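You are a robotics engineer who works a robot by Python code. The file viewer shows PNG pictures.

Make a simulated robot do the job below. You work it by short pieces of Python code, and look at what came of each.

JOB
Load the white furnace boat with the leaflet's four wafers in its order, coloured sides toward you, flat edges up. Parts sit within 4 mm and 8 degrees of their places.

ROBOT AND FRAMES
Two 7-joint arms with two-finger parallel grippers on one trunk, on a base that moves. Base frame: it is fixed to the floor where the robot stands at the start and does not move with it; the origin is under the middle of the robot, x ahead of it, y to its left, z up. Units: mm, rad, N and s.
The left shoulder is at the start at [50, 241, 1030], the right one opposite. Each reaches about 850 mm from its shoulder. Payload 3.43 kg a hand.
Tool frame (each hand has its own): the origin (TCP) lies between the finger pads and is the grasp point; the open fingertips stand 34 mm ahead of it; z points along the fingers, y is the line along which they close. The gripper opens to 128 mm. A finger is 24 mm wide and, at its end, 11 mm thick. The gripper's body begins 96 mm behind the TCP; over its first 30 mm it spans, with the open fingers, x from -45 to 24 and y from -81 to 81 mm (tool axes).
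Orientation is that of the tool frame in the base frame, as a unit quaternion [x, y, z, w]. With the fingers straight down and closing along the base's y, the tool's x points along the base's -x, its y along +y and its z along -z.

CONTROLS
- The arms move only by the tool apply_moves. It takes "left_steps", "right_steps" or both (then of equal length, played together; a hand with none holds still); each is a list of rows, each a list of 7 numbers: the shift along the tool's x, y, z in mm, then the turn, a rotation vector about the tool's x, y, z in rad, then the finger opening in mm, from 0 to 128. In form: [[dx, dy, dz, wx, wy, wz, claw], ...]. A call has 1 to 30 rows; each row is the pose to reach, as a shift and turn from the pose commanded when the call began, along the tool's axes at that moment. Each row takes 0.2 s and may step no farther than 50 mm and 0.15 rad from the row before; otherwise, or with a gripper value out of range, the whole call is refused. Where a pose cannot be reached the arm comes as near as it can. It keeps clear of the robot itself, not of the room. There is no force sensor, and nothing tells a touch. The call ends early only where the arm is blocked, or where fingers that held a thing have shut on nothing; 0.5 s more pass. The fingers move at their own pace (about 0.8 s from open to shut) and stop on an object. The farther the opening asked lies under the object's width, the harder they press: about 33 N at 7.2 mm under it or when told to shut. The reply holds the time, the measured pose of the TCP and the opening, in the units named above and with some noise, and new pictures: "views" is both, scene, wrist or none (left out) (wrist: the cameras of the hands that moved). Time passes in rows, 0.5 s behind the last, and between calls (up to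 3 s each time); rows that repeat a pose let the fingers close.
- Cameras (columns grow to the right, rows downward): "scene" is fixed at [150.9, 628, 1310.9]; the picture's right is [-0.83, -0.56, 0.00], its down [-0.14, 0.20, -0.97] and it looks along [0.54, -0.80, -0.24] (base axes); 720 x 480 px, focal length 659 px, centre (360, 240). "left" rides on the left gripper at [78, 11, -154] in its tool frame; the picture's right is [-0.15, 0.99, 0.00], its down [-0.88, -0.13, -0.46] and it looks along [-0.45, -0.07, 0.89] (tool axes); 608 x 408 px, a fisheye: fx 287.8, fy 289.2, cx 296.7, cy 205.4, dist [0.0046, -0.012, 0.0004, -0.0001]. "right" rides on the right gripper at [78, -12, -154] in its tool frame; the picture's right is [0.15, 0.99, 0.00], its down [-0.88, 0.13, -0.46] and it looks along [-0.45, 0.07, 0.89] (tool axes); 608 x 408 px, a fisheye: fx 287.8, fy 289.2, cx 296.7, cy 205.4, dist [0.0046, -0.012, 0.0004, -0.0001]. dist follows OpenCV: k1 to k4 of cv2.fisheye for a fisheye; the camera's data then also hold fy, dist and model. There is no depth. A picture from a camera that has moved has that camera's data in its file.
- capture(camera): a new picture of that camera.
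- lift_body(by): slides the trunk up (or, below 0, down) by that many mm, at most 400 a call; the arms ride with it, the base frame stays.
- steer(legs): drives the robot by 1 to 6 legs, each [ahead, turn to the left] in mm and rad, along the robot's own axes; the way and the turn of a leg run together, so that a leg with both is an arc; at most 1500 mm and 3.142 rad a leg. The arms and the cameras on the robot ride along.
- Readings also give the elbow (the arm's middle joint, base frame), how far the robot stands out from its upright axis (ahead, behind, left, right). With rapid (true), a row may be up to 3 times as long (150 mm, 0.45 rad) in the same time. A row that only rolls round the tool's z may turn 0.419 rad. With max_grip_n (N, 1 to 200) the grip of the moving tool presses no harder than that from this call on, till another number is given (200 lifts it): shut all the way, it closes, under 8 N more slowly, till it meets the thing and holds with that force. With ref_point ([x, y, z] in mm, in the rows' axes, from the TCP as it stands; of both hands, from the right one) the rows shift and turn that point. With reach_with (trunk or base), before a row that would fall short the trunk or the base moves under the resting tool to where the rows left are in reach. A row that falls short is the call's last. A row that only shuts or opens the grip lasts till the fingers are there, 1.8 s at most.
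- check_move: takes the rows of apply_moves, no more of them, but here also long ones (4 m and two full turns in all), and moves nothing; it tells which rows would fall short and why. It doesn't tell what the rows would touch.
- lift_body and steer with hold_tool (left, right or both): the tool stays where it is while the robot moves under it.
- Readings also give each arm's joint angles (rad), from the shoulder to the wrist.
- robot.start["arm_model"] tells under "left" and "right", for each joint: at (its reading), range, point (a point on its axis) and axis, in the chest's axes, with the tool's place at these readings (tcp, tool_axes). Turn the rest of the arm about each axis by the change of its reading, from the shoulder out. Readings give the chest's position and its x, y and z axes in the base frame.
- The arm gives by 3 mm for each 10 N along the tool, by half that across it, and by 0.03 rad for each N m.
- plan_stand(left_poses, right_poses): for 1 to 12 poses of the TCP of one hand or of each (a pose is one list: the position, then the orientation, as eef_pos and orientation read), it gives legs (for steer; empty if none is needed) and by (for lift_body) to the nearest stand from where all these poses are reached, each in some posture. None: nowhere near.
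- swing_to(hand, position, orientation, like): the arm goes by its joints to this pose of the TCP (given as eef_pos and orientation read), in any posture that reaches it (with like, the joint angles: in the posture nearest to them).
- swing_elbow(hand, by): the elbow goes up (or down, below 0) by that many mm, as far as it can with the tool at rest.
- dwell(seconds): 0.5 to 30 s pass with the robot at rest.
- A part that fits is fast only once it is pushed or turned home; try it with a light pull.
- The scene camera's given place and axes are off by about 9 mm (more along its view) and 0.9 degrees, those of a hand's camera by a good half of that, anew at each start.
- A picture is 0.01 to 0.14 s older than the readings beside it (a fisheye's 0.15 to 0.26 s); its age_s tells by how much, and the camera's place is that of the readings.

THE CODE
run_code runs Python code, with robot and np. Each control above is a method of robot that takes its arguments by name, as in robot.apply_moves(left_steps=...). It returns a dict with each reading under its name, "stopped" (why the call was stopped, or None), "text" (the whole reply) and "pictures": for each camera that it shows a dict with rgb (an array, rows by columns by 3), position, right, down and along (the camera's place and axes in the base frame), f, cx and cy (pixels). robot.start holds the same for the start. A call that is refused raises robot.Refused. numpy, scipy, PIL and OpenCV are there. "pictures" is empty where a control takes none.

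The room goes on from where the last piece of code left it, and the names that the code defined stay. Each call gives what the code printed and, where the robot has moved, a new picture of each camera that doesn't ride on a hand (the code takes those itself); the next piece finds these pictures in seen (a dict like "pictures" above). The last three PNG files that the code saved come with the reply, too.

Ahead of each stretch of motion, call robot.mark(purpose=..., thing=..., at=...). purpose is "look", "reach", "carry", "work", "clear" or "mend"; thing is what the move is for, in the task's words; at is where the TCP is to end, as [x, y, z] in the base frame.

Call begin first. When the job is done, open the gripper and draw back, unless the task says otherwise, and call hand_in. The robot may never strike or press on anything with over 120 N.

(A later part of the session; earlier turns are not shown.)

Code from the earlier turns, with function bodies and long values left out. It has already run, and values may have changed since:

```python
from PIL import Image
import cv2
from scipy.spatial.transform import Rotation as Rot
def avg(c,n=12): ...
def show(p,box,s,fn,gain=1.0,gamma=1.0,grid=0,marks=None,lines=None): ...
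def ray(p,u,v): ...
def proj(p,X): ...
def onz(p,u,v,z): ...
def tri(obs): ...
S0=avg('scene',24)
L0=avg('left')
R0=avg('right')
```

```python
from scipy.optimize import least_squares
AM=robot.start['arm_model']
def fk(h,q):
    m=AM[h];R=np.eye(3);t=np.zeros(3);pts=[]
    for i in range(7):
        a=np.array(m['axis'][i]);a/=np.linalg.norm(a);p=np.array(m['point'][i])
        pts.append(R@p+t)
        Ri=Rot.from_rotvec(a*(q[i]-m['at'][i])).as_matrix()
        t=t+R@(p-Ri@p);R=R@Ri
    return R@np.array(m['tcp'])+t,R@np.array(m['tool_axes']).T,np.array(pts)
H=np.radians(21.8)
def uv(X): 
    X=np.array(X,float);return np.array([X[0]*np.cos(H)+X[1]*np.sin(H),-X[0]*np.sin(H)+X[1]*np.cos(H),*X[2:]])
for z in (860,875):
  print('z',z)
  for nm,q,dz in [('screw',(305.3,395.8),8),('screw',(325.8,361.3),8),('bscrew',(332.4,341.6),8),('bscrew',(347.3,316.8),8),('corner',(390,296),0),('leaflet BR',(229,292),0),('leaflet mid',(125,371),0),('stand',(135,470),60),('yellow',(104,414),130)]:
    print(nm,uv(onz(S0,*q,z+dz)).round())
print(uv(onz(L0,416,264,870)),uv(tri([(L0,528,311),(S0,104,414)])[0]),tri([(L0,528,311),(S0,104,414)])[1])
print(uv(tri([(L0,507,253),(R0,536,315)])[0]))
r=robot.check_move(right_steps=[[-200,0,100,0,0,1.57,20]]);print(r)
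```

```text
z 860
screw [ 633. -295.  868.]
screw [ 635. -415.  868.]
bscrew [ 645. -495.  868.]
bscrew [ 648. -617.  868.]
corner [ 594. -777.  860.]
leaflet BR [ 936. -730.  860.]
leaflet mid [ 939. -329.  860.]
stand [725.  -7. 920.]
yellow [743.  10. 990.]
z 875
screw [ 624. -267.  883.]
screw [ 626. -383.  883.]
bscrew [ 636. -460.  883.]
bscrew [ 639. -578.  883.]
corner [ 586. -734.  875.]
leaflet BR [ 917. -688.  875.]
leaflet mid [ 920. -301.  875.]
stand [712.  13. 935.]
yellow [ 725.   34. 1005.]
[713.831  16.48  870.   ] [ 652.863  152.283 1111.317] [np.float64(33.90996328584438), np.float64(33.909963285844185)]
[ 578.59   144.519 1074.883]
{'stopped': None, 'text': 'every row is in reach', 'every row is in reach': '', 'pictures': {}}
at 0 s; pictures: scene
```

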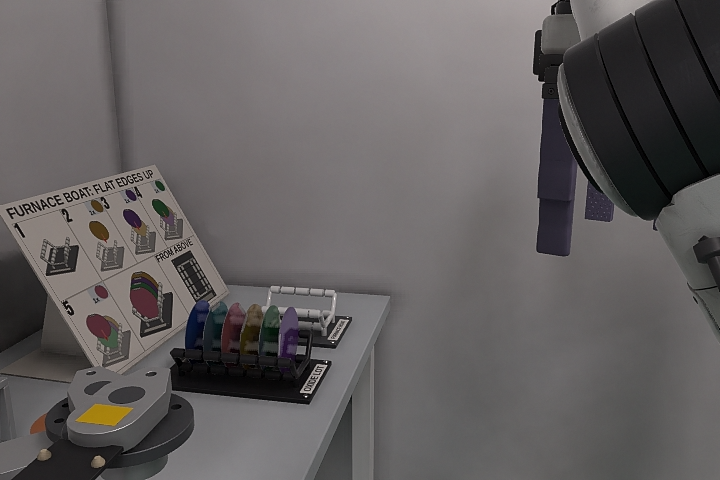

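```python
for q in [(97,461),(44,454)]:
    X,e=tri([(L0,507,253),(S0,*q)]);print(uv(X),e)
print('wheels',onz(L0,230,70,40),onz(L0,308,57,40),onz(R0,312,78,40),onz(R0,390,93,40))
def toolR(al,side):  # table frame (u,v,z); al>0: hand to the left; side=+1: camera on left
    z=np.array([0,-np.sin(al),-np.cos(al)]);x=side*np.array([0,np.cos(al),-np.sin(al)])
    return np.c_[x,np.cross(z,x),z]
def ik(h,p,R,q0,w=0.02):
    rg=np.array(AM[h]['range'])
    def f(q):
        P,Q,_=fk(h,q)
        return np.r_[(P-p)/100,Rot.from_matrix(Q@R.T).as_rotvec()*2,w*(q-q0)]
    s=least_squares(f,np.clip(q0,rg[:,0]+1e-3,rg[:,1]-1e-3),bounds=(rg[:,0],rg[:,1]),max_nfev=40)
    return s.x,np.linalg.norm(s.fun[:6])*100
def study(h,stand,side,chz=1230,verbose=True):
    Rb=Rot.from_euler('z',stand[2]).as_matrix();c=np.array([stand[0],stand[1],chz])
    q=np.array(AM[h]['at']);rg=np.array(AM[h]['range'])
    seq=[(720,-335,90,35),(720,-335,0,35),(760,-535,90,-20),(760,-535,0,-20),(665,-335,90,58),(665,-335,0,58),(732,-535,90,-32),(732,-535,0,-32),(692,-335,90,-40),(692,-335,0,-40),(704,-535,90,45),(704,-535,0,45)]
    for u,v,dz,al in seq:
        R=toolR(np.radians(al),side);p=np.array([u,v,935+dz])-60*R[:,2]
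        q,e=ik(h,Rb.T@(p-c),Rb.T@R,q)
        pts=fk(h,q)[2]@Rb.T+c
        print((u,v,dz,al),'err %.1f'%e,q.round(2),'marg %.2f'%np.min(np.minimum(q-rg[:,0],rg[:,1]-q)),'elb',pts[3].round(),'wr',pts[5].round())
for h,st in [('right',(200,-180,0)),('left',(250,-270,-0.3))]:
  for side in (1,-1):
    print(h,st,side);study(h,st,side)
```

```text
[ 637.1    164.962 1043.224] [np.float64(6.9410634455903635), np.float64(6.941063445590454)]
[ 663.973  173.523 1038.89 ] [np.float64(20.158206439760885), np.float64(20.15820643976082)]
wheels [ 174.691 -226.636   40.   ] [177.842 124.578  40.   ] [ 204.09  -110.807   40.   ] [201.348 249.317  40.   ]
right (200, -180, 0) 1
(720, -335, 90, 35) err 0.0 [ 2.11 -0.15 -2.41  1.13 -1.01  1.62 -0.68] marg 0.16 elb [ 519. -361. 1374.] wr [ 720. -165. 1268.]
(720, -335, 0, 35) err 0.0 [ 1.95 -0.19 -2.47  1.12 -1.06  1.49 -0.6 ] marg 0.09 elb [ 537. -352. 1326.] wr [ 720. -165. 1177.]
(760, -535, 90, -20) err 0.0 [ 2.02  0.8  -2.22  0.97 -0.79  1.48 -1.55] marg 0.35 elb [ 460. -633. 1317.] wr [ 760. -636. 1303.]
(760, -535, 0, -20) err 0.0 [ 1.86  0.82 -2.23  1.01 -0.8   1.31 -1.6 ] marg 0.34 elb [ 467. -637. 1281.] wr [ 760. -636. 1213.]
(665, -335, 90, 58) err 0.0 [ 2.02 -0.4  -2.48  1.13 -1.06  1.85 -0.51] marg 0.00 elb [ 510. -289. 1338.] wr [ 665.  -84. 1182.]
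(665, -335, 0, 58) err 0.0 [ 1.75 -0.4  -2.49  1.02 -1.22  1.83 -0.43] marg 0.00 elb [ 529. -289. 1265.] wr [ 665.  -84. 1092.]
(732, -535, 90, -32) err 0.0 [ 1.89  0.97 -2.    1.   -0.77  1.55 -1.61] marg 0.46 elb [ 432. -667. 1282.] wr [ 732. -692. 1276.]
(732, -535, 0, -32) err 0.0 [ 1.72  0.97 -2.02  1.   -0.75  1.39 -1.71] marg 0.55 elb [ 439. -667. 1249.] wr [ 732. -692. 1186.]
(692, -335, 90, -40) err 0.0 [ 1.91  0.98 -1.98  1.6  -0.74  1.12 -1.2 ] marg 0.58 elb [ 430. -668. 1285.] wr [ 692. -525. 1252.]
(692, -335, 0, -40) err 0.0 [ 1.73  0.96 -2.02  1.57 -0.76  0.96 -1.33] marg 0.55 elb [ 442. -665. 1252.] wr [ 692. -525. 1162.]
(704, -535, 90, 45) err 0.0 [ 2.17  0.28 -2.49  1.55 -1.38  1.59 -0.65] marg 0.08 elb [ 508. -494. 1388.] wr [ 704. -326. 1234.]
(704, -535, 0, 45) err 0.0 [ 1.99  0.24 -2.53  1.51 -1.45  1.48 -0.53] marg 0.03 elb [ 535. -482. 1337.] wr [ 704. -326. 1144.]
right (200, -180, 0) -1
(720, -335, 90, 35) err 104.8 [ 1.91  0.13 -1.91  1.62 -1.57  1.84 -3.  ] marg 0.00 elb [ 545. -443. 1326.] wr [ 619. -163. 1246.]
(720, -335, 0, 35) err 91.5 [ 1.9   0.03 -2.2   1.61 -1.57  1.53 -3.  ] marg 0.00 elb [ 547. -414. 1320.] wr [ 620. -171. 1159.]
(760, -535, 90, -20) err 182.8 [ 2.36  0.95 -2.57  2.03 -2.    0.77 -3.  ] marg 0.00 elb [ 395. -668. 1352.] wr [ 601. -487. 1228.]
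(760, -535, 0, -20) err 162.7 [ 2.11  0.98 -2.57  1.93 -2.21  0.59 -3.  ] marg 0.00 elb [ 415. -673. 1308.] wr [ 609. -514. 1142.]
(665, -335, 90, 58) err 82.5 [ 1.88 -0.12 -2.07  1.52 -1.42  2.01 -3.  ] marg 0.00 elb [ 544. -366. 1315.] wr [ 591. -102. 1180.]
(665, -335, 0, 58) err 74.3 [ 1.67 -0.15 -2.13  1.42 -1.57  1.97 -3.  ] marg 0.00 elb [ 553. -357. 1249.] wr [ 595. -101. 1098.]
(732, -535, 90, -32) err 193.6 [ 2.36  1.13 -2.57  2.08 -2.04  0.68 -3.  ] marg 0.00 elb [ 362. -697. 1319.] wr [ 578. -517. 1214.]
(732, -535, 0, -32) err 69.6 [ 1.38  0.6  -2.57  0.03 -2.86 -1.86 -2.11] marg 0.00 elb [ 505. -586. 1163.] wr [ 747. -759. 1124.]
(692, -335, 90, -40) err 95.6 [ 1.99  0.72 -2.57  1.32 -2.86 -1.13 -2.  ] marg 0.00 elb [ 476. -618. 1311.] wr [ 731. -564. 1162.]
(692, -335, 0, -40) err 78.7 [ 1.85  0.77 -2.57  1.44 -2.86 -0.85 -2.19] marg 0.00 elb [ 475. -630. 1277.] wr [ 691. -557. 1081.]
(704, -535, 90, 45) err 108.2 [ 2.24  0.22 -2.57  1.98 -1.65  1.47 -3.  ] marg 0.00 elb [ 500. -477. 1406.] wr [ 595. -305. 1179.]
(704, -535, 0, 45) err 88.9 [ 2.02  0.23 -2.57  1.87 -1.75  1.44 -3.  ] marg 0.00 elb [ 532. -481. 1346.] wr [ 608. -310. 1111.]
left (250, -270, -0.3) 1
(720, -335, 90, 35) err 43.5 [ 1.89  0.93 -1.82  2.15 -1.57  0.89 -3.  ] marg 0.00 elb [ 623.  115. 1289.] wr [ 665. -182. 1265.]
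(720, -335, 0, 35) err 29.9 [ 2.19  0.66 -2.57  2.11 -1.62  0.23 -3.  ] marg 0.00 elb [ 627.   55. 1363.] wr [ 678. -169. 1170.]
(760, -535, 90, -20) err 109.2 [ 1.78 -0.3  -1.65  0.86 -1.57  1.66 -3.  ] marg 0.00 elb [ 607. -245. 1288.] wr [ 660. -541. 1299.]
(760, -535, 0, -20) err 102.8 [ 1.67 -0.33 -1.82  0.85 -1.57  1.51 -3.  ] marg 0.00 elb [ 607. -253. 1253.] wr [ 661. -546. 1215.]
(665, -335, 90, 58) err 29.5 [ 2.25  1.09 -2.57  2.37 -1.83  0.09 -3.  ] marg 0.00 elb [ 573.  164. 1313.] wr [ 627.  -98. 1176.]
(665, -335, 0, 58) err 0.3 [ 1.96  1.02 -2.57  2.14 -2.78 -0.18 -2.24] marg 0.00 elb [ 604.  143. 1279.] wr [ 665.  -84. 1092.]
(732, -535, 90, -32) err 123.8 [ 1.76 -0.4  -1.64  0.79 -1.58  1.79 -3.  ] marg 0.00 elb [ 589. -268. 1280.] wr [ 635. -565. 1290.]
(732, -535, 0, -32) err 118.8 [ 1.63 -0.4  -1.77  0.8  -1.61  1.65 -3.  ] marg 0.00 elb [ 593. -269. 1241.] wr [ 638. -565. 1209.]
(692, -335, 90, -40) err 49.3 [ 1.82 -0.12 -1.82  1.22 -1.3   2.01 -3.  ] marg 0.00 elb [ 636. -196. 1301.] wr [ 653. -494. 1259.]
(692, -335, 0, -40) err 43.5 [ 1.58 -0.14 -1.78  1.16 -1.54  2.01 -3.  ] marg 0.00 elb [ 641. -204. 1227.] wr [ 655. -500. 1172.]
(704, -535, 90, 45) err 12.4 [ 1.73  0.45 -1.75  1.77 -1.57  0.65 -3.  ] marg 0.00 elb [ 676.  -28. 1272.] wr [ 687. -326. 1233.]
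(704, -535, 0, 45) err 7.5 [ 1.76  0.35 -2.09  1.71 -1.57  0.32 -3.  ] marg 0.00 elb [ 676.  -56. 1276.] wr [ 693. -325. 1143.]
left (250, -270, -0.3) -1
(720, -335, 90, 35) err 0.2 [ 2.25  0.82 -2.3   1.97 -0.9   0.68 -0.53] marg 0.27 elb [ 607.   98. 1360.] wr [ 720. -165. 1268.]
(720, -335, 0, 35) err 0.0 [ 2.07  0.76 -2.39  1.97 -1.03  0.46 -0.55] marg 0.17 elb [ 631.   79. 1329.] wr [ 720. -165. 1178.]
(760, -535, 90, -20) err 69.9 [ 1.74 -0.4  -1.58  0.5  -1.59  1.73 -0.4 ] marg 0.00 elb [ 589. -269. 1276.] wr [ 713. -541. 1309.]
(760, -535, 0, -20) err 66.9 [ 1.56 -0.4  -1.57  0.51 -1.72  1.64 -0.38] marg 0.00 elb [ 593. -270. 1227.] wr [ 717. -544. 1225.]
(665, -335, 90, 58) err 0.1 [ 1.22  1.28 -1.37  2.24 -1.24  0.6  -0.59] marg 0.27 elb [ 552.  194. 1198.] wr [ 665.  -84. 1182.]
(665, -335, 0, 58) err 0.0 [ 1.03  1.22 -1.46  2.14 -1.27  0.44 -0.8 ] marg 0.37 elb [ 556.  186. 1168.] wr [ 665.  -84. 1092.]
(732, -535, 90, -32) err 98.7 [ 1.72 -0.4  -1.57  0.62 -1.63  1.82 -0.31] marg 0.00 elb [ 590. -269. 1273.] wr [ 681. -554. 1299.]
(732, -535, 0, -32) err 96.7 [ 1.54 -0.4  -1.57  0.63 -1.77  1.73 -0.29] marg 0.00 elb [ 593. -270. 1221.] wr [ 684. -556. 1216.]
(692, -335, 90, -40) err 0.1 [ 1.89 -0.32 -2.11  0.86 -1.09  2.01 -0.28] marg 0.00 elb [ 601. -245. 1311.] wr [ 692. -525. 1252.]
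(692, -335, 0, -40) err 0.0 [ 1.71 -0.35 -2.19  0.82 -1.16  1.88 -0.25] marg 0.05 elb [ 605. -254. 1259.] wr [ 692. -525. 1162.]
(704, -535, 90, 45) err 0.1 [ 1.66  0.45 -1.67  1.71 -1.47  0.72 -0.03] marg 0.81 elb [ 677.  -27. 1254.] wr [ 704. -326. 1234.]
(704, -535, 0, 45) err 0.0 [ 1.51  0.43 -1.77  1.67 -1.62  0.57 -0.04] marg 0.80 elb [ 678.  -33. 1209.] wr [ 704. -326. 1144.]
at 0 s; pictures: none, as the robot has not moved
```

```python
study('right',(266,-85,0),1,chz=1210)
robot.mark(purpose='reach',thing='gold wafer in the oxide lot rack',at=[575,-45,1178])
r=robot.steer(legs=[[170,0],[110,0.38]]);print(r['text'])
S1=avg('scene',12);L1=avg('left');R1=avg('right',20)
show(L1,(0,0,608,408),2,'l.png',gain=1.3,grid=20)
show(R1,(0,0,608,408),2.4,'r.png',gain=1.3,grid=20)
```

```text
(720, -335, 90, 35) err 0.0 [ 2.34  0.16 -2.42  1.67 -1.09  1.52 -0.55] marg 0.15 elb [ 548. -364. 1413.] wr [ 720. -165. 1268.]
(720, -335, 0, 35) err 0.0 [ 2.17  0.11 -2.48  1.68 -1.18  1.37 -0.43] marg 0.08 elb [ 581. -349. 1370.] wr [ 720. -165. 1177.]
(760, -535, 90, -20) err 0.1 [ 2.18  1.04 -2.29  1.04 -0.88  1.61 -1.67] marg 0.27 elb [ 464. -585. 1297.] wr [ 760. -636. 1303.]
(760, -535, 0, -20) err 0.0 [ 2.02  1.07 -2.32  1.1  -0.87  1.41 -1.73] marg 0.25 elb [ 468. -591. 1267.] wr [ 760. -636. 1213.]
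(665, -335, 90, 58) err 0.0 [ 2.25 -0.12 -2.43  1.73 -1.08  1.71 -0.29] marg 0.14 elb [ 564. -275. 1390.] wr [ 665.  -84. 1182.]
(665, -335, 0, 58) err 0.0 [ 2.03 -0.2  -2.52  1.66 -1.16  1.61 -0.18] marg 0.04 elb [ 594. -254. 1329.] wr [ 665.  -84. 1092.]
(732, -535, 90, -32) err 0.1 [ 2.1   1.15 -2.21  0.97 -0.77  1.7  -1.78] marg 0.31 elb [ 445. -602. 1272.] wr [ 732. -692. 1276.]
(732, -535, 0, -32) err 0.0 [ 1.91  1.16 -2.23  1.   -0.72  1.51 -1.88] marg 0.34 elb [ 450. -604. 1244.] wr [ 732. -692. 1186.]
(692, -335, 90, -40) err 0.0 [ 2.16  1.29 -2.14  1.72 -0.75  1.31 -1.29] marg 0.42 elb [ 407. -620. 1257.] wr [ 692. -525. 1252.]
(692, -335, 0, -40) err 0.0 [ 1.97  1.28 -2.21  1.72 -0.77  1.11 -1.44] marg 0.35 elb [ 417. -618. 1240.] wr [ 692. -525. 1162.]
(704, -535, 90, 45) err 0.0 [ 2.34  0.66 -2.52  1.89 -1.58  1.67 -0.64] marg 0.05 elb [ 509. -507. 1374.] wr [ 704. -326. 1234.]
(704, -535, 0, 45) err 0.0 [ 2.13  0.62 -2.56  1.87 -1.69  1.54 -0.49] marg 0.01 elb [ 544. -498. 1332.] wr [ 704. -326. 1144.]
time: 2.9
left_eef_pos: [534.5, 186.4, 1202.0]
left_orientation: [-0.191, 0.982, -0.001, 0.0]
left_width: 128.0
left_joint angles: [2.635, 0.262, -1.637, 1.283, -0.585, 2.009, -1.918]
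left_elbow: [349.0, 377.4, 1297.3]
right_eef_pos: [578.2, -43.2, 1178.0]
right_orientation: [-0.192, 0.981, 0.0, -0.001]
right_width: 127.8
right_joint angles: [2.784, 0.648, -1.742, 1.663, -0.51, 2.011, -1.955]
right_elbow: [566.3, -306.8, 1267.9]
trunk travel left (down, up): [-201.0, 200.0]
robot x, y, heading: [279.6, 18.4, 0.386]
stands out: [345.0, 280.0, 365.0, 478.0]
chest position: [278.0, 20.9, 1028.5]
chest axes: [[0.9265, 0.3763, 0.0], [-0.3763, 0.9265, 0.0], [0.0, 0.0, 1.0]]
at 3 s; pictures: scene, l.png, r.png
```

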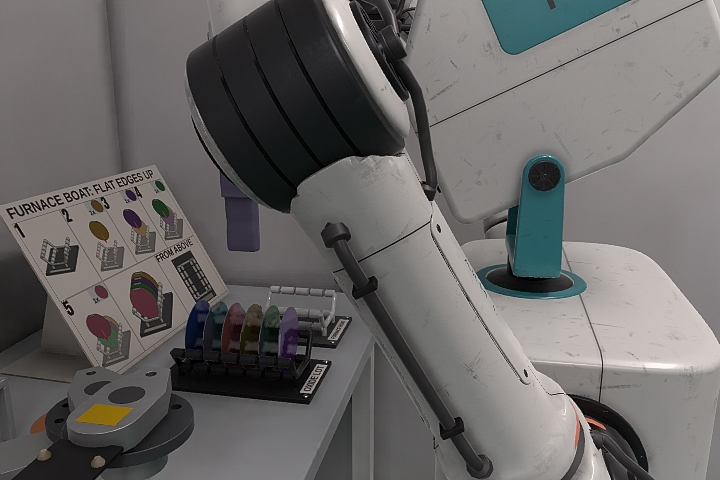

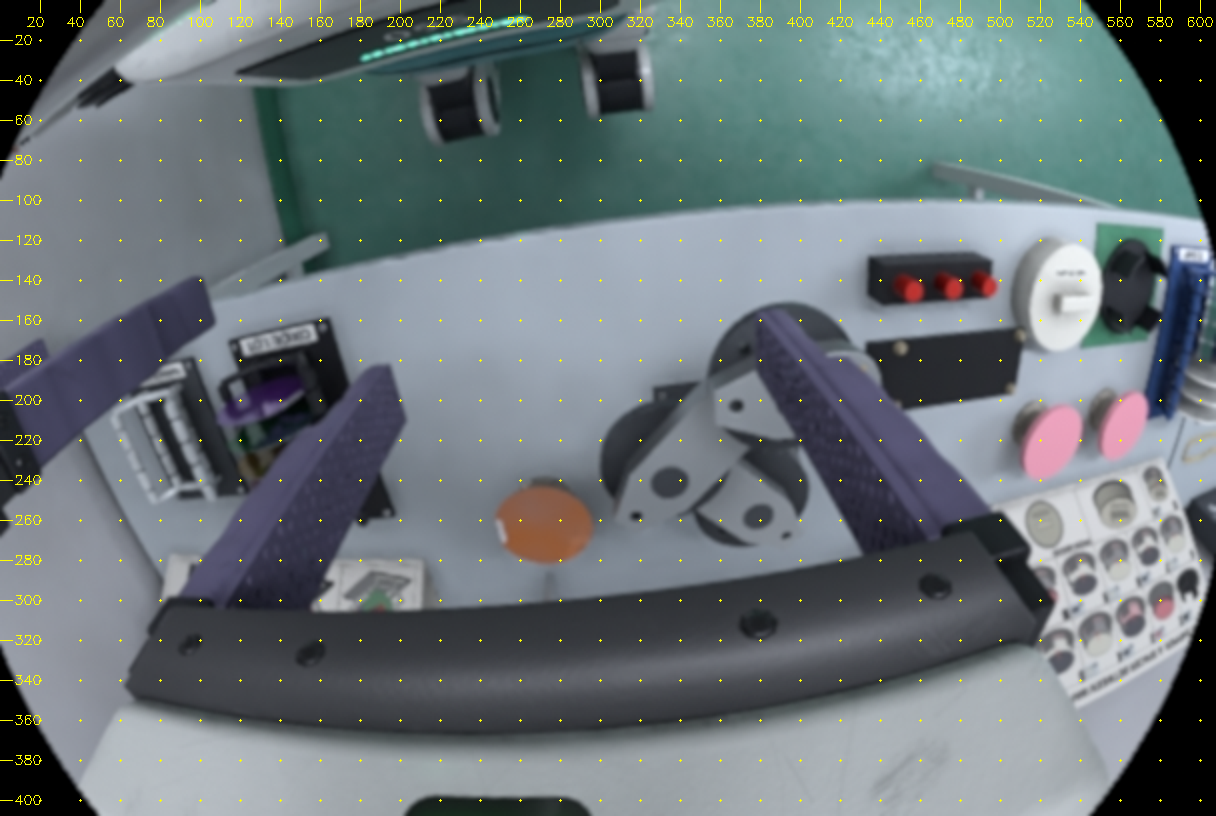

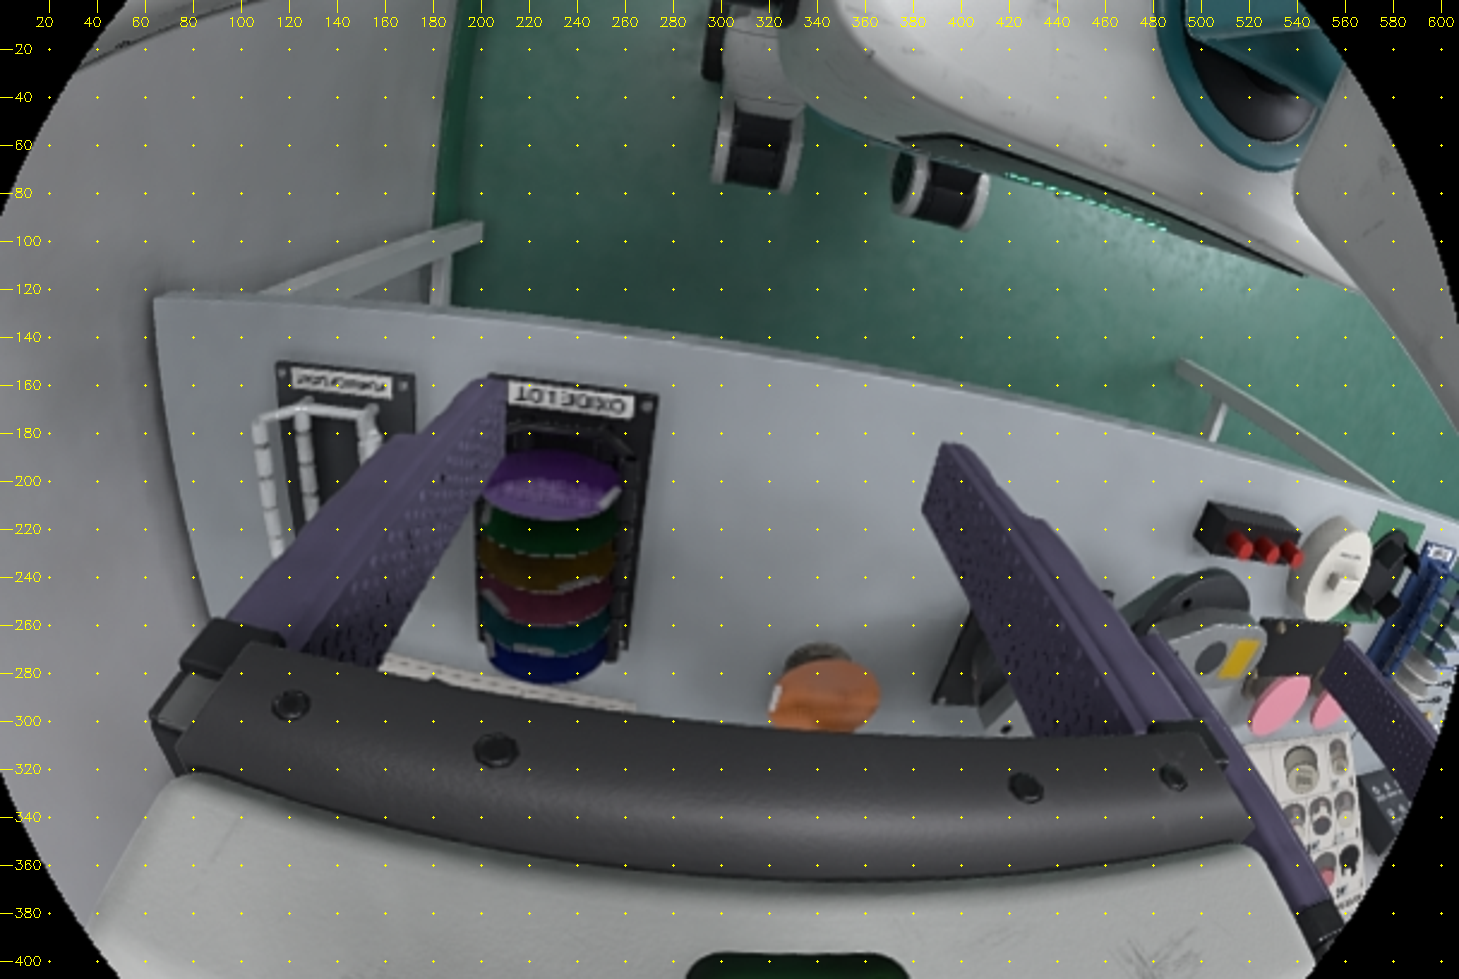

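```python
show(R1,(95,140,285,295),7,'r.png',gain=1.6,gamma=0.7,grid=10)
show(L1,(45,150,215,270),7,'l.png',gain=1.3,gamma=0.8,grid=10)
for nm,(u,v) in dict(w=(70,290),l2=(98,229),l3=(131,216),l4=(160,206),l5=(95,322),fin=(143,304),orange=(38,426),gold=(242,345),pink=(224,345),purple=(290,333),green=(272,333)).items():
    print(nm,S0['rgb'][v-1:v+2,u-1:u+2].mean((0,1)).round())
src=np.float32([[-4,205.5],[155,164.5],[229,292],[108,380]])
M=cv2.getPerspectiveTransform(src,np.float32([[0,0],[1300,0],[1300,900],[0,900]]))
w=cv2.warpPerspective(S0['rgb'],M,(1300,900),flags=cv2.INTER_CUBIC)
Image.fromarray(np.clip(w/S0['rgb'][290,70]*235,0,255).astype(np.uint8)).save('s.png')
```

```text
w [138. 129. 124.]
l2 [76. 55. 24.]
l3 [45. 28. 54.]
l4 [26. 51. 30.]
l5 [82. 43. 51.]
fin [82. 43. 51.]
orange [111.  66.  43.]
gold [41. 33. 10.]
pink [58. 30. 31.]
purple [43. 26. 55.]
green [ 4. 20.  9.]
at 3 s; pictures: r.png, l.png, s.png
```

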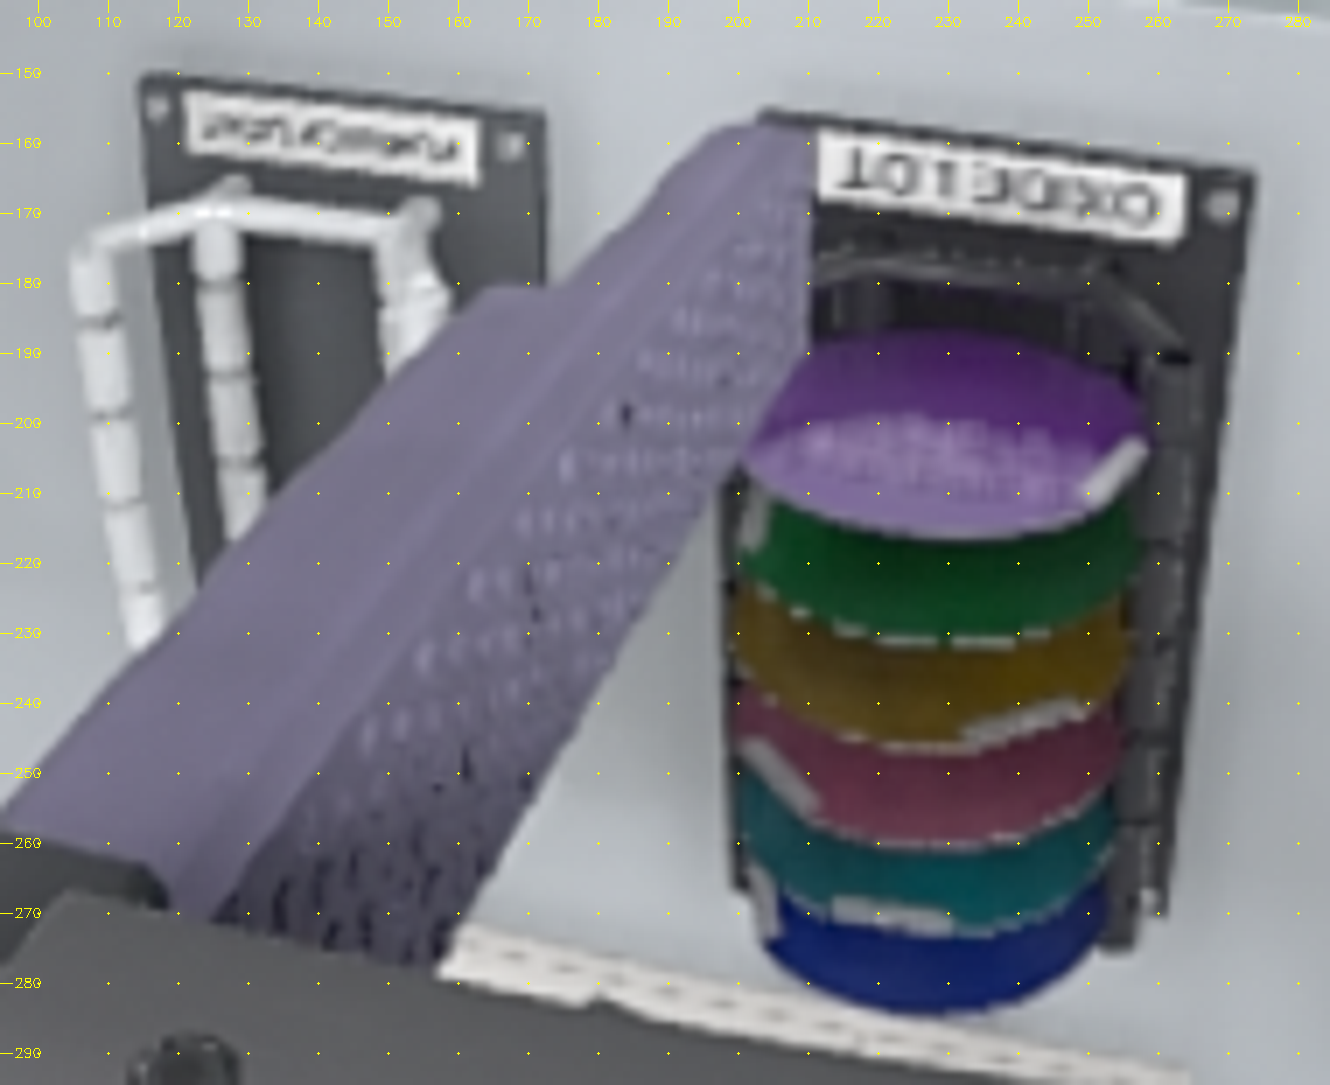

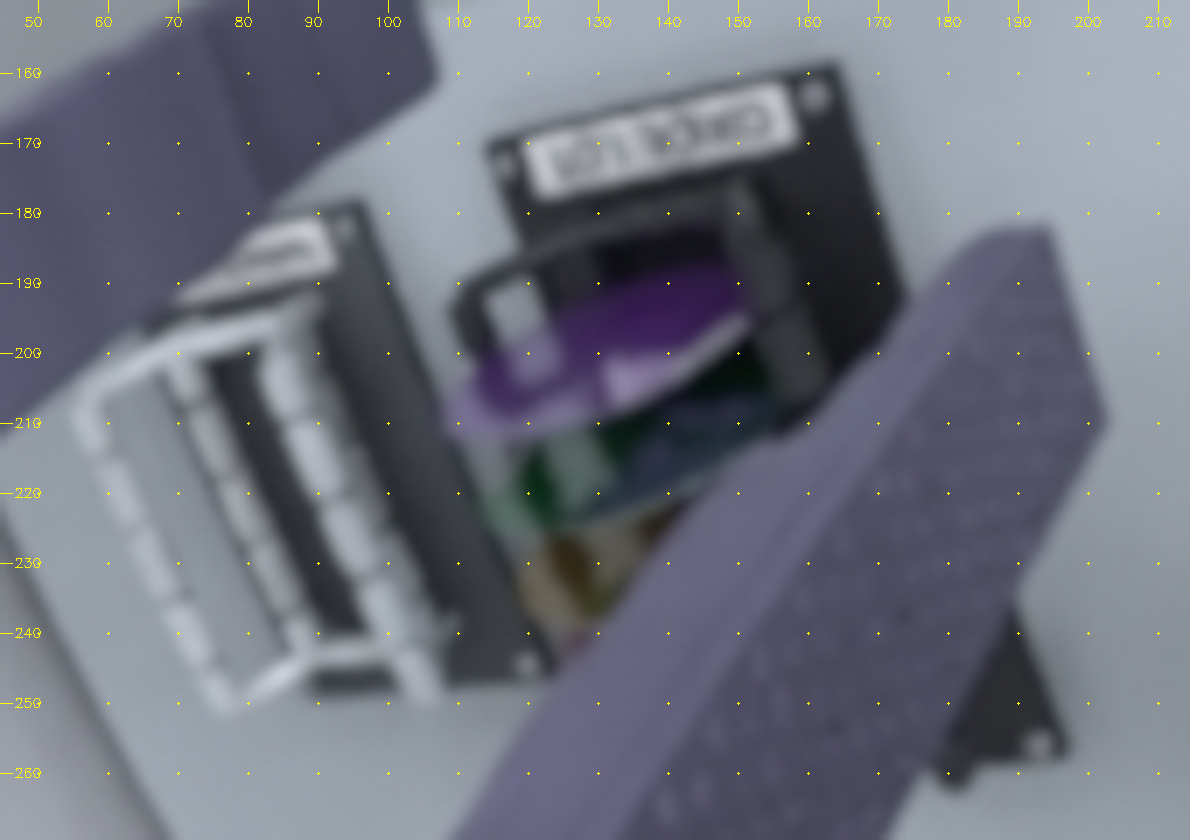

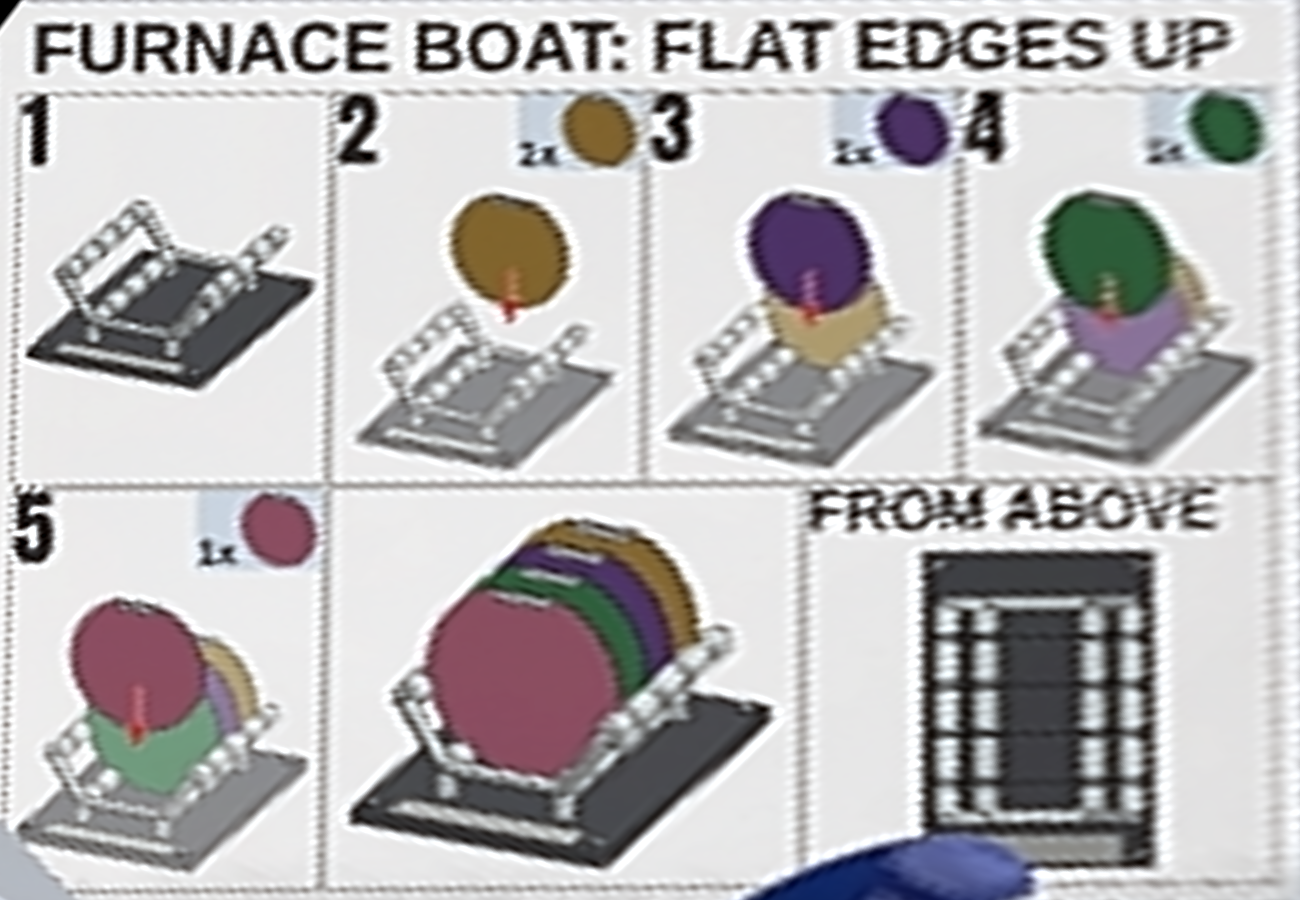

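```python
def T(nm,obs):
    X,e=tri(obs);print(nm,uv(X).round(1),np.round(e,1));return X
T('ox FL',[(R1,269.3,168.9),(L1,160.9,163.2)])
T('ox FL',[(R1,269.3,168.9),(L1,160.9,163.2),(L0,274.5,284.9)])
T('ox FR',[(L1,116.8,172.9),(L0,235.8,300.5)])
T('ox BL',[(R1,258.6,268),(L1,192.9,255.8)])
T('bt FL',[(R1,167.3,160.3),(L1,94,182)])
T('bt rail R front',[(R1,107,175),(L1,56.5,207.5)])
for z in (865,875,885):
    print([uv(onz(R1,*q,z)).round(1) for q in [(269.3,168.9),(258.6,268),(167.3,160.3),(117,154.8)]],[uv(onz(R1,*q,z-8)).round(1) for q in [(64,124),(300,141),(500,183)]])
print(r['right_eef_pos'],type(r['right_eef_pos']))
c=robot.capture(camera='right');print(c.keys(),c['text'])
xs=np.array([robot.capture(camera='right')['pictures']['right']['position'] for i in range(6)]);print(xs)
```

```text
ox FL [ 605.6 -284.7  885.7] [1.2 1.2]
ox FL [ 607.3 -291.2  866.8] [8.2 3.6 8.5]
ox FR [ 614.  -424.5  844.6] [1.6 1.6]
ox BL [ 814.7 -284.4  886.7] [0.9 0.9]
bt FL [ 612.1 -464.3  887.1] [1.1 1.1]
bt rail R front [ 632.1 -564.2  937. ] [0.1 0.1]
[array([ 614.5, -285.9,  865. ]), array([ 834.2, -285.6,  865. ]), array([ 621.8, -474.7,  865. ]), array([ 621.3, -587.7,  865. ])] [array([ 565.7, -739.9,  857. ]), array([ 560. , -240.7,  857. ]), array([562.3, 195. , 857. ])]
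[array([ 610.8, -285.5,  875. ]), array([ 825.8, -285.1,  875. ]), array([ 618. , -470.2,  875. ]), array([ 617.4, -580.8,  875. ])] [array([ 563. , -729.9,  867. ]), array([ 557.5, -241.2,  867. ]), array([559.8, 185.3, 867. ])]
[array([ 607.1, -285. ,  885. ]), array([ 817.4, -284.7,  885. ]), array([ 614.1, -465.7,  885. ]), array([ 613.6, -573.8,  885. ])] [array([ 560.4, -719.9,  877. ]), array([ 555. , -241.8,  877. ]), array([557.2, 175.6, 877. ])]
[578.2, -43.2, 1178.0] <class 'list'>
dict_keys(['stopped', 'text', 'taken', 'pictures']) taken
[[ 507.8  -81.8 1332.2]
 [ 507.8  -81.8 1332.2]
 [ 507.8  -81.8 1332.2]
 [ 507.8  -81.8 1332.2]
 [ 507.8  -81.8 1332.2]
 [ 507.8  -81.8 1332.2]]
at 3 s; pictures: none, as the robot has not moved
```

```python
RH=Rot.from_euler('z',H).as_matrix()
robot.mark(purpose='reach',thing='gold wafer in the oxide lot rack',at=[578,-43,1178])
r=robot.lift_body(by=170,hold_tool='right');print(r['text'])
R2=avg('right',16);L2=avg('left',12);S2=avg('scene',12)
def meas(r): return RH.T@np.array(r['right_eef_pos']),RH.T@Rot.from_quat(r['right_orientation']).as_matrix()
Pc,Rc=meas(r)
R2['meas']=meas(r)
print(Pc,Rc)
for p in (R2,):
    P_,R_=p['meas'];print(R_.T@(RH.T@p['position']-P_),R_.T@RH.T@np.c_[p['right'],p['down'],p['along']])
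show(L2,(0,0,608,408),2,'l.png',gain=1.3,grid=20)
```

```text
time: 5.9
left_eef_pos: [534.4, 186.6, 1371.6]
left_orientation: [-0.192, 0.981, -0.001, 0.0]
left_width: 128.0
left_joint angles: [2.634, 0.262, -1.637, 1.286, -0.585, 2.007, -1.916]
left_elbow: [347.0, 376.5, 1465.5]
right_eef_pos: [576.8, -41.9, 1178.5]
right_orientation: [-0.192, 0.981, 0.0, -0.001]
right_width: 127.8
right_joint angles: [2.641, 0.831, -1.852, 2.238, -0.696, 1.59, -1.833]
right_elbow: [601.6, -340.9, 1391.4]
trunk travel left (down, up): [-371.0, 30.0]
robot x, y, heading: [279.9, 18.5, 0.386]
stands out: [345.0, 280.0, 366.0, 522.0]
chest position: [278.9, 21.7, 1199.8]
chest axes: [[0.9263, 0.3767, 0.0], [-0.3767, 0.9263, 0.0], [0.0, 0.0, 1.0]]
[ 519.99  -253.109 1178.5  ] [[-1.    -0.006 -0.002]
 [-0.006  1.     0.   ]
 [ 0.002  0.    -1.   ]]
[  78.823  -10.627 -153.05 ] [[ 0.145 -0.88  -0.452]
 [ 0.989  0.13   0.065]
 [ 0.001 -0.456  0.89 ]]
at 6 s; pictures: scene, l.png
```

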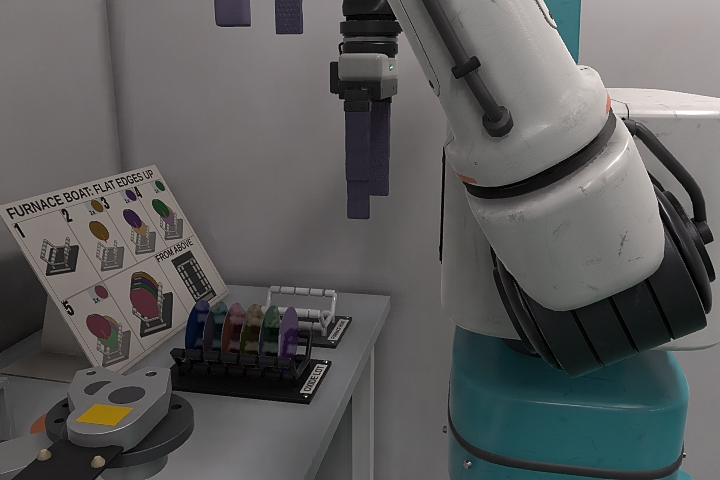

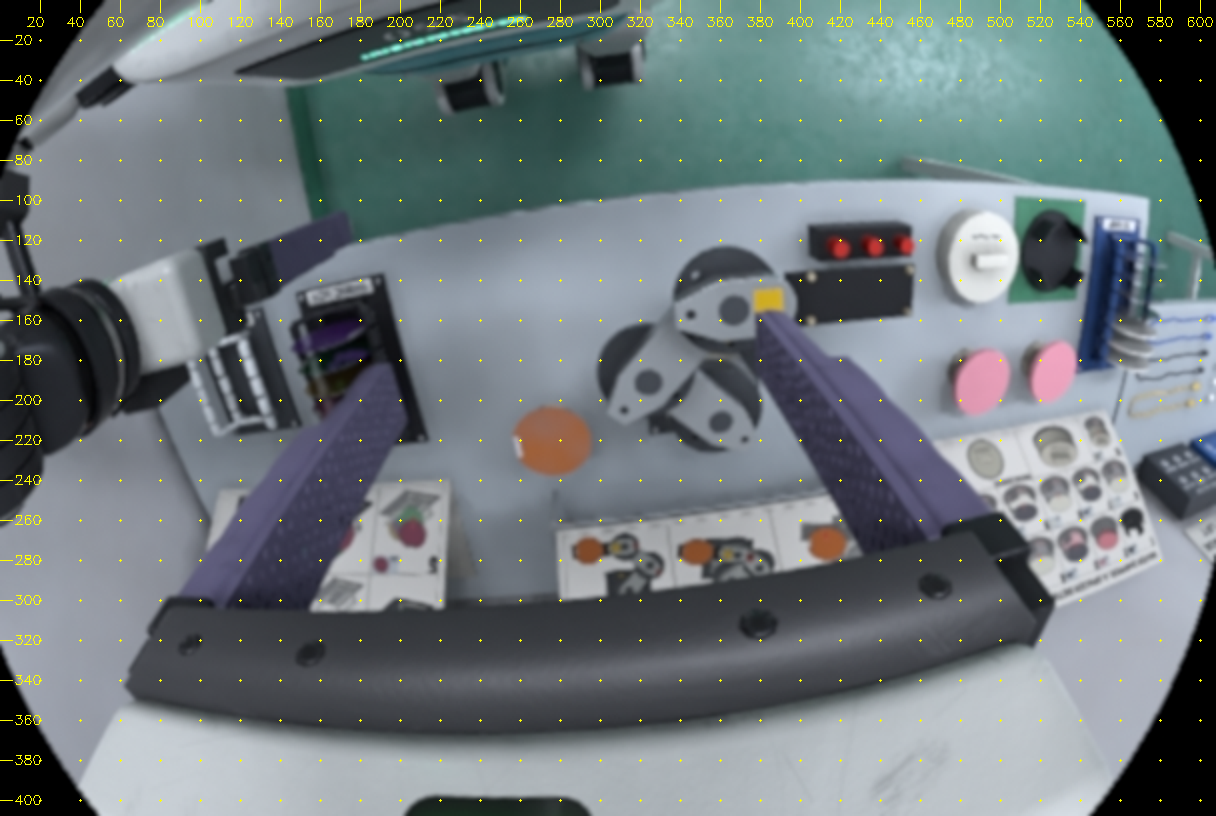

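```python
from scipy.spatial.transform import Slerp
Wc=128.;LOG=[];VIEWS={}
def rows_for(poses):
    return [[*(Rc.T@(p-Pc)),*Rot.from_matrix(Rc.T@R).as_rotvec(),float(w)] for p,R,w in poses]
def line(p0,R0_,w0,p1,R1_,w1,n,ease=True):
    sl=Slerp([0,1],Rot.from_matrix([R0_,R1_]));out=[]
    for i in range(1,n+1):
        t=i/n;s=(0.5*t+0.5*(3*t*t-2*t**3)) if ease else t
        out.append((p0+(np.array(p1)-p0)*s,sl(min(s,1)).as_matrix(),w0+(w1-w0)*t))
    return out
def play(poses,check=True,**kw):
    global Pc,Rc,Wc,last
    rows=[[float(x) for x in row] for row in rows_for(poses)]
    if check:
        c=robot.check_move(right_steps=rows)
        if 'every row is in reach' not in c['text']: print('CHECK',c['text']);return None
    r=robot.apply_moves(right_steps=rows,**kw);last=r
    Pc,Rc,Wc=np.array(poses[-1][0],float),poses[-1][1],poses[-1][2]
    P_,R_=meas(r);LOG.append((Pc,Rc,P_,R_))
    print('stop',r['stopped'],'P',P_.round(1),'dP',(P_-Pc).round(1),'dR(mrad)',(1000*Rot.from_matrix(R_@Rc.T).as_rotvec()).round(1),'w',r['right_width'],'elb',uv(r['right_elbow']).round(),'q',r['right_joint angles'],'chest',r['chest position'][2])
    if r['stopped']: print(r['text'])
    return r
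def go(p,R,w,n,**kw): return play(line(Pc,Rc,Wc,np.array(p,float),R,w,n),**kw)
def snap(name,n=16):
    v=avg('right',n);v['meas']=meas(last);v['cmd']=(Pc.copy(),Rc.copy());v['w']=last['right_width'];v['q']=last['right_joint angles'];VIEWS[name]=v
    v['scene']=avg('scene',10);return v
def mark(purpose,thing,p): robot.mark(purpose=purpose,thing=thing,at=[float(x) for x in RH@np.array(p,float)])
R2['cmd']=(Pc.copy(),Rc.copy());R2['scene']=S2;VIEWS['a0']=R2
Rg=toolR(np.radians(15),1)
Rm=Slerp([0,1],Rot.from_matrix([Rc,Rg]))(0.5).as_matrix()
mark('reach','gold wafer',[705,-298,1105])
go([610,-290,1150],Rm,128,8);v=snap('a1');show(v,(0,0,608,408),2.4,'r1.png',gain=1.4,gamma=.8,grid=20)
go([705,-298,1105],Rg,128,8);v=snap('a2');show(v,(0,0,608,408),2.4,'r2.png',gain=1.4,gamma=.8,grid=20)
```

```text
stop None P [ 608.7 -290.4 1149.2] dP [-1.3 -0.4 -0.8] dR(mrad) [-2.5 -3.1 -3.4] w 127.8 elb [ 454. -526. 1396.] q [2.585, 0.754, -2.075, 2.093, -0.949, 1.576, -1.236] chest 1199.8
stop None P [ 704.6 -298.2 1105.7] dP [-0.4 -0.2  0.7] dR(mrad) [1.9 1.5 4. ] w 127.8 elb [ 520. -465. 1392.] q [2.379, 0.527, -2.201, 1.763, -1.07, 1.55, -0.616] chest 1199.4
at 10 s; pictures: scene, r1.png, r2.png
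```

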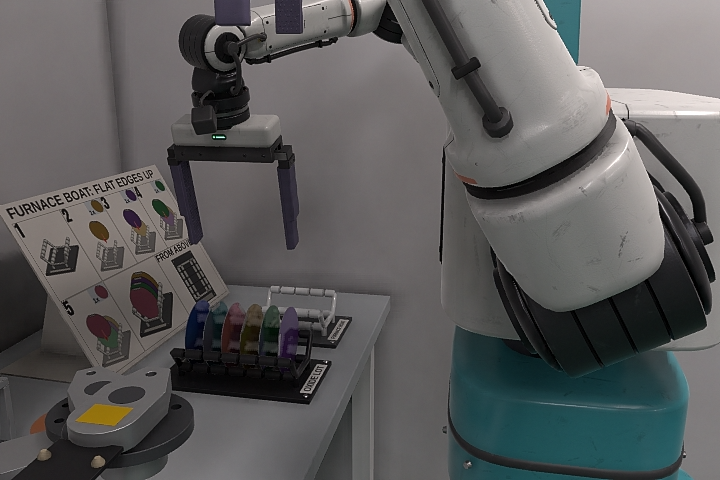

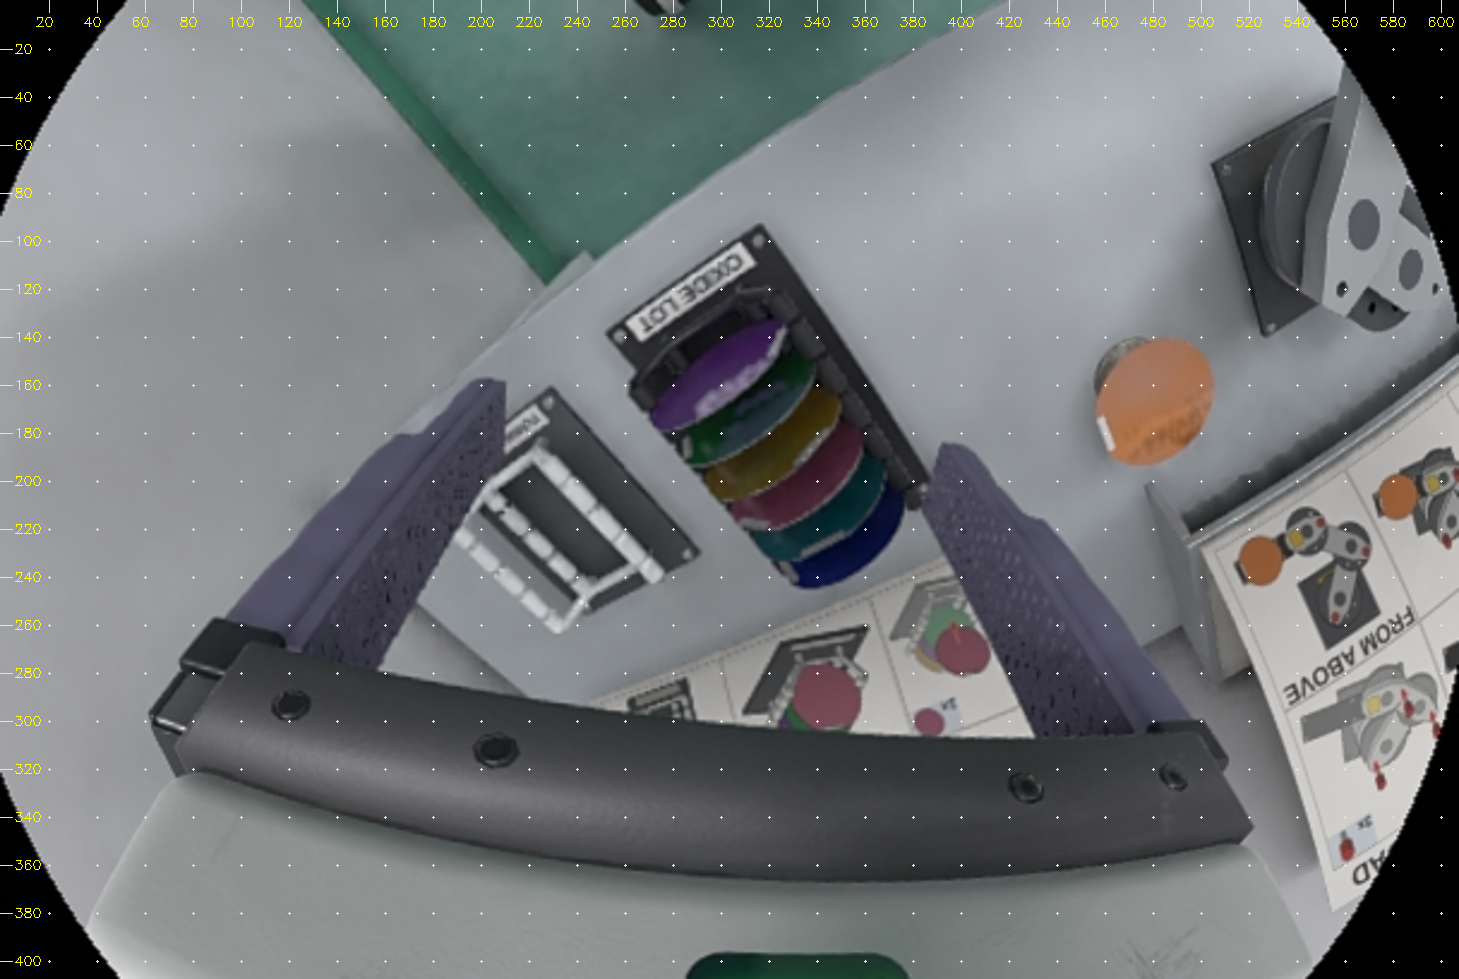

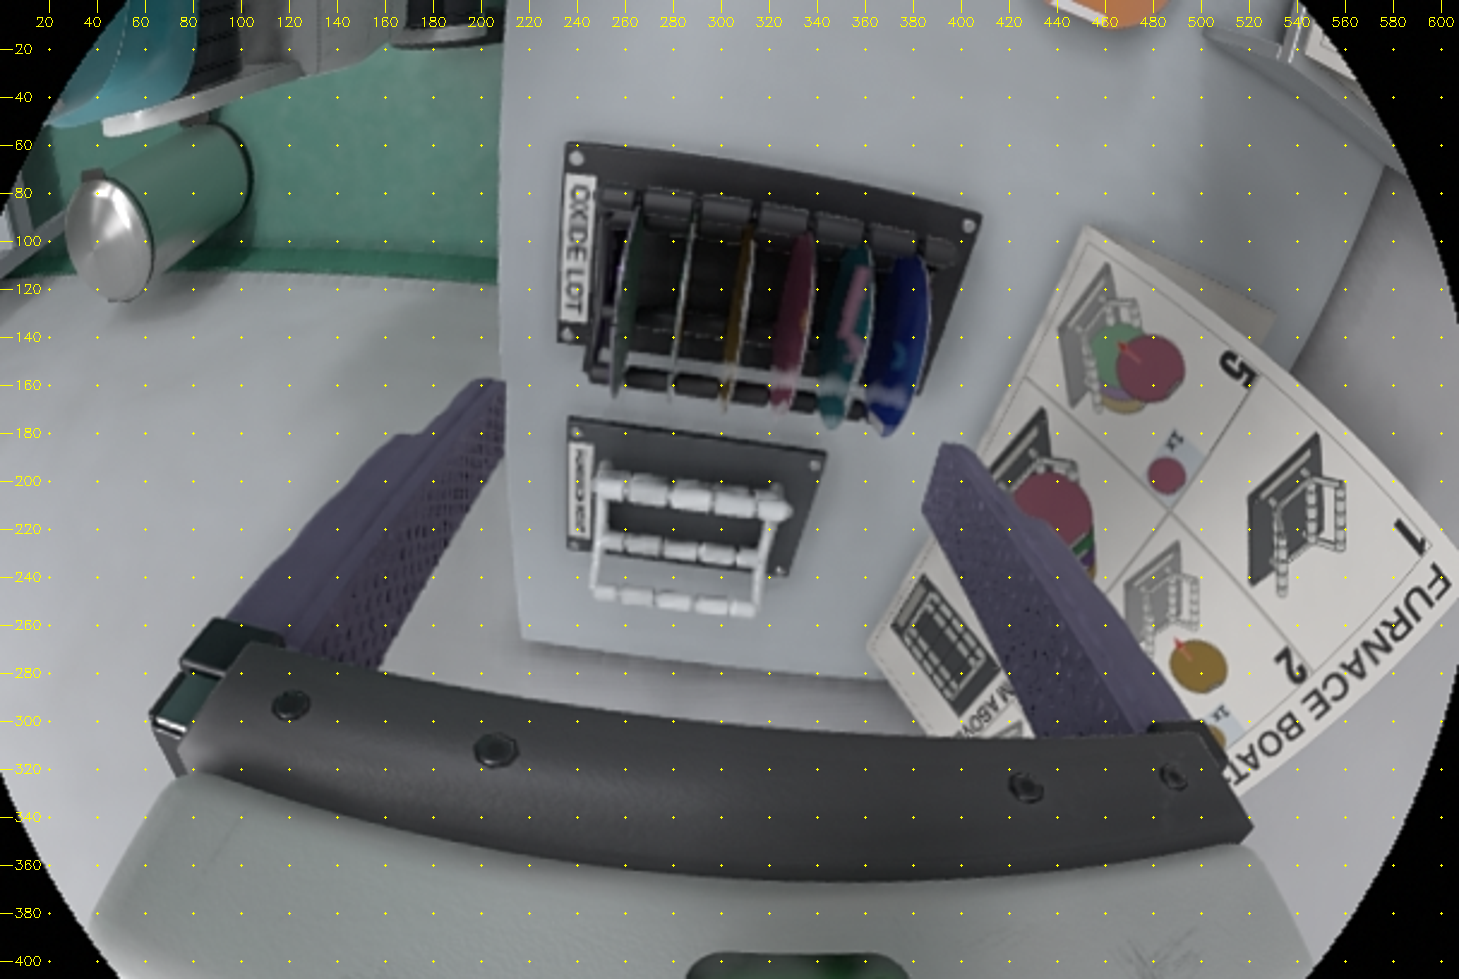

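```python
A1,A2=VIEWS['a1'],VIEWS['a2']
show(A2,(225,50,415,190),7,'r1.png',gain=1.7,gamma=.7,grid=10)
show(A2,(228,168,352,264),11,'r2.png',gain=1.3,gamma=1.2,grid=10)
show(A1,(180,155,300,270),10,'r3.png',gain=1.3,gamma=1.2,grid=10)
for p in VIEWS.values():
    P_,R_=p['meas'];print(R_.T@(RH.T@p['position']-P_),Rot.from_matrix(R_.T@RH.T@np.c_[p['right'],p['down'],p['along']]).as_rotvec())
```

```text
[  78.823  -10.627 -153.05 ] [-0.389 -0.338  1.396]
[  77.351  -10.503 -154.848] [-0.391 -0.334  1.393]
[  78.358  -11.459 -152.953] [-0.392 -0.335  1.397]
at 10 s; pictures: r1.png, r2.png, r3.png
```

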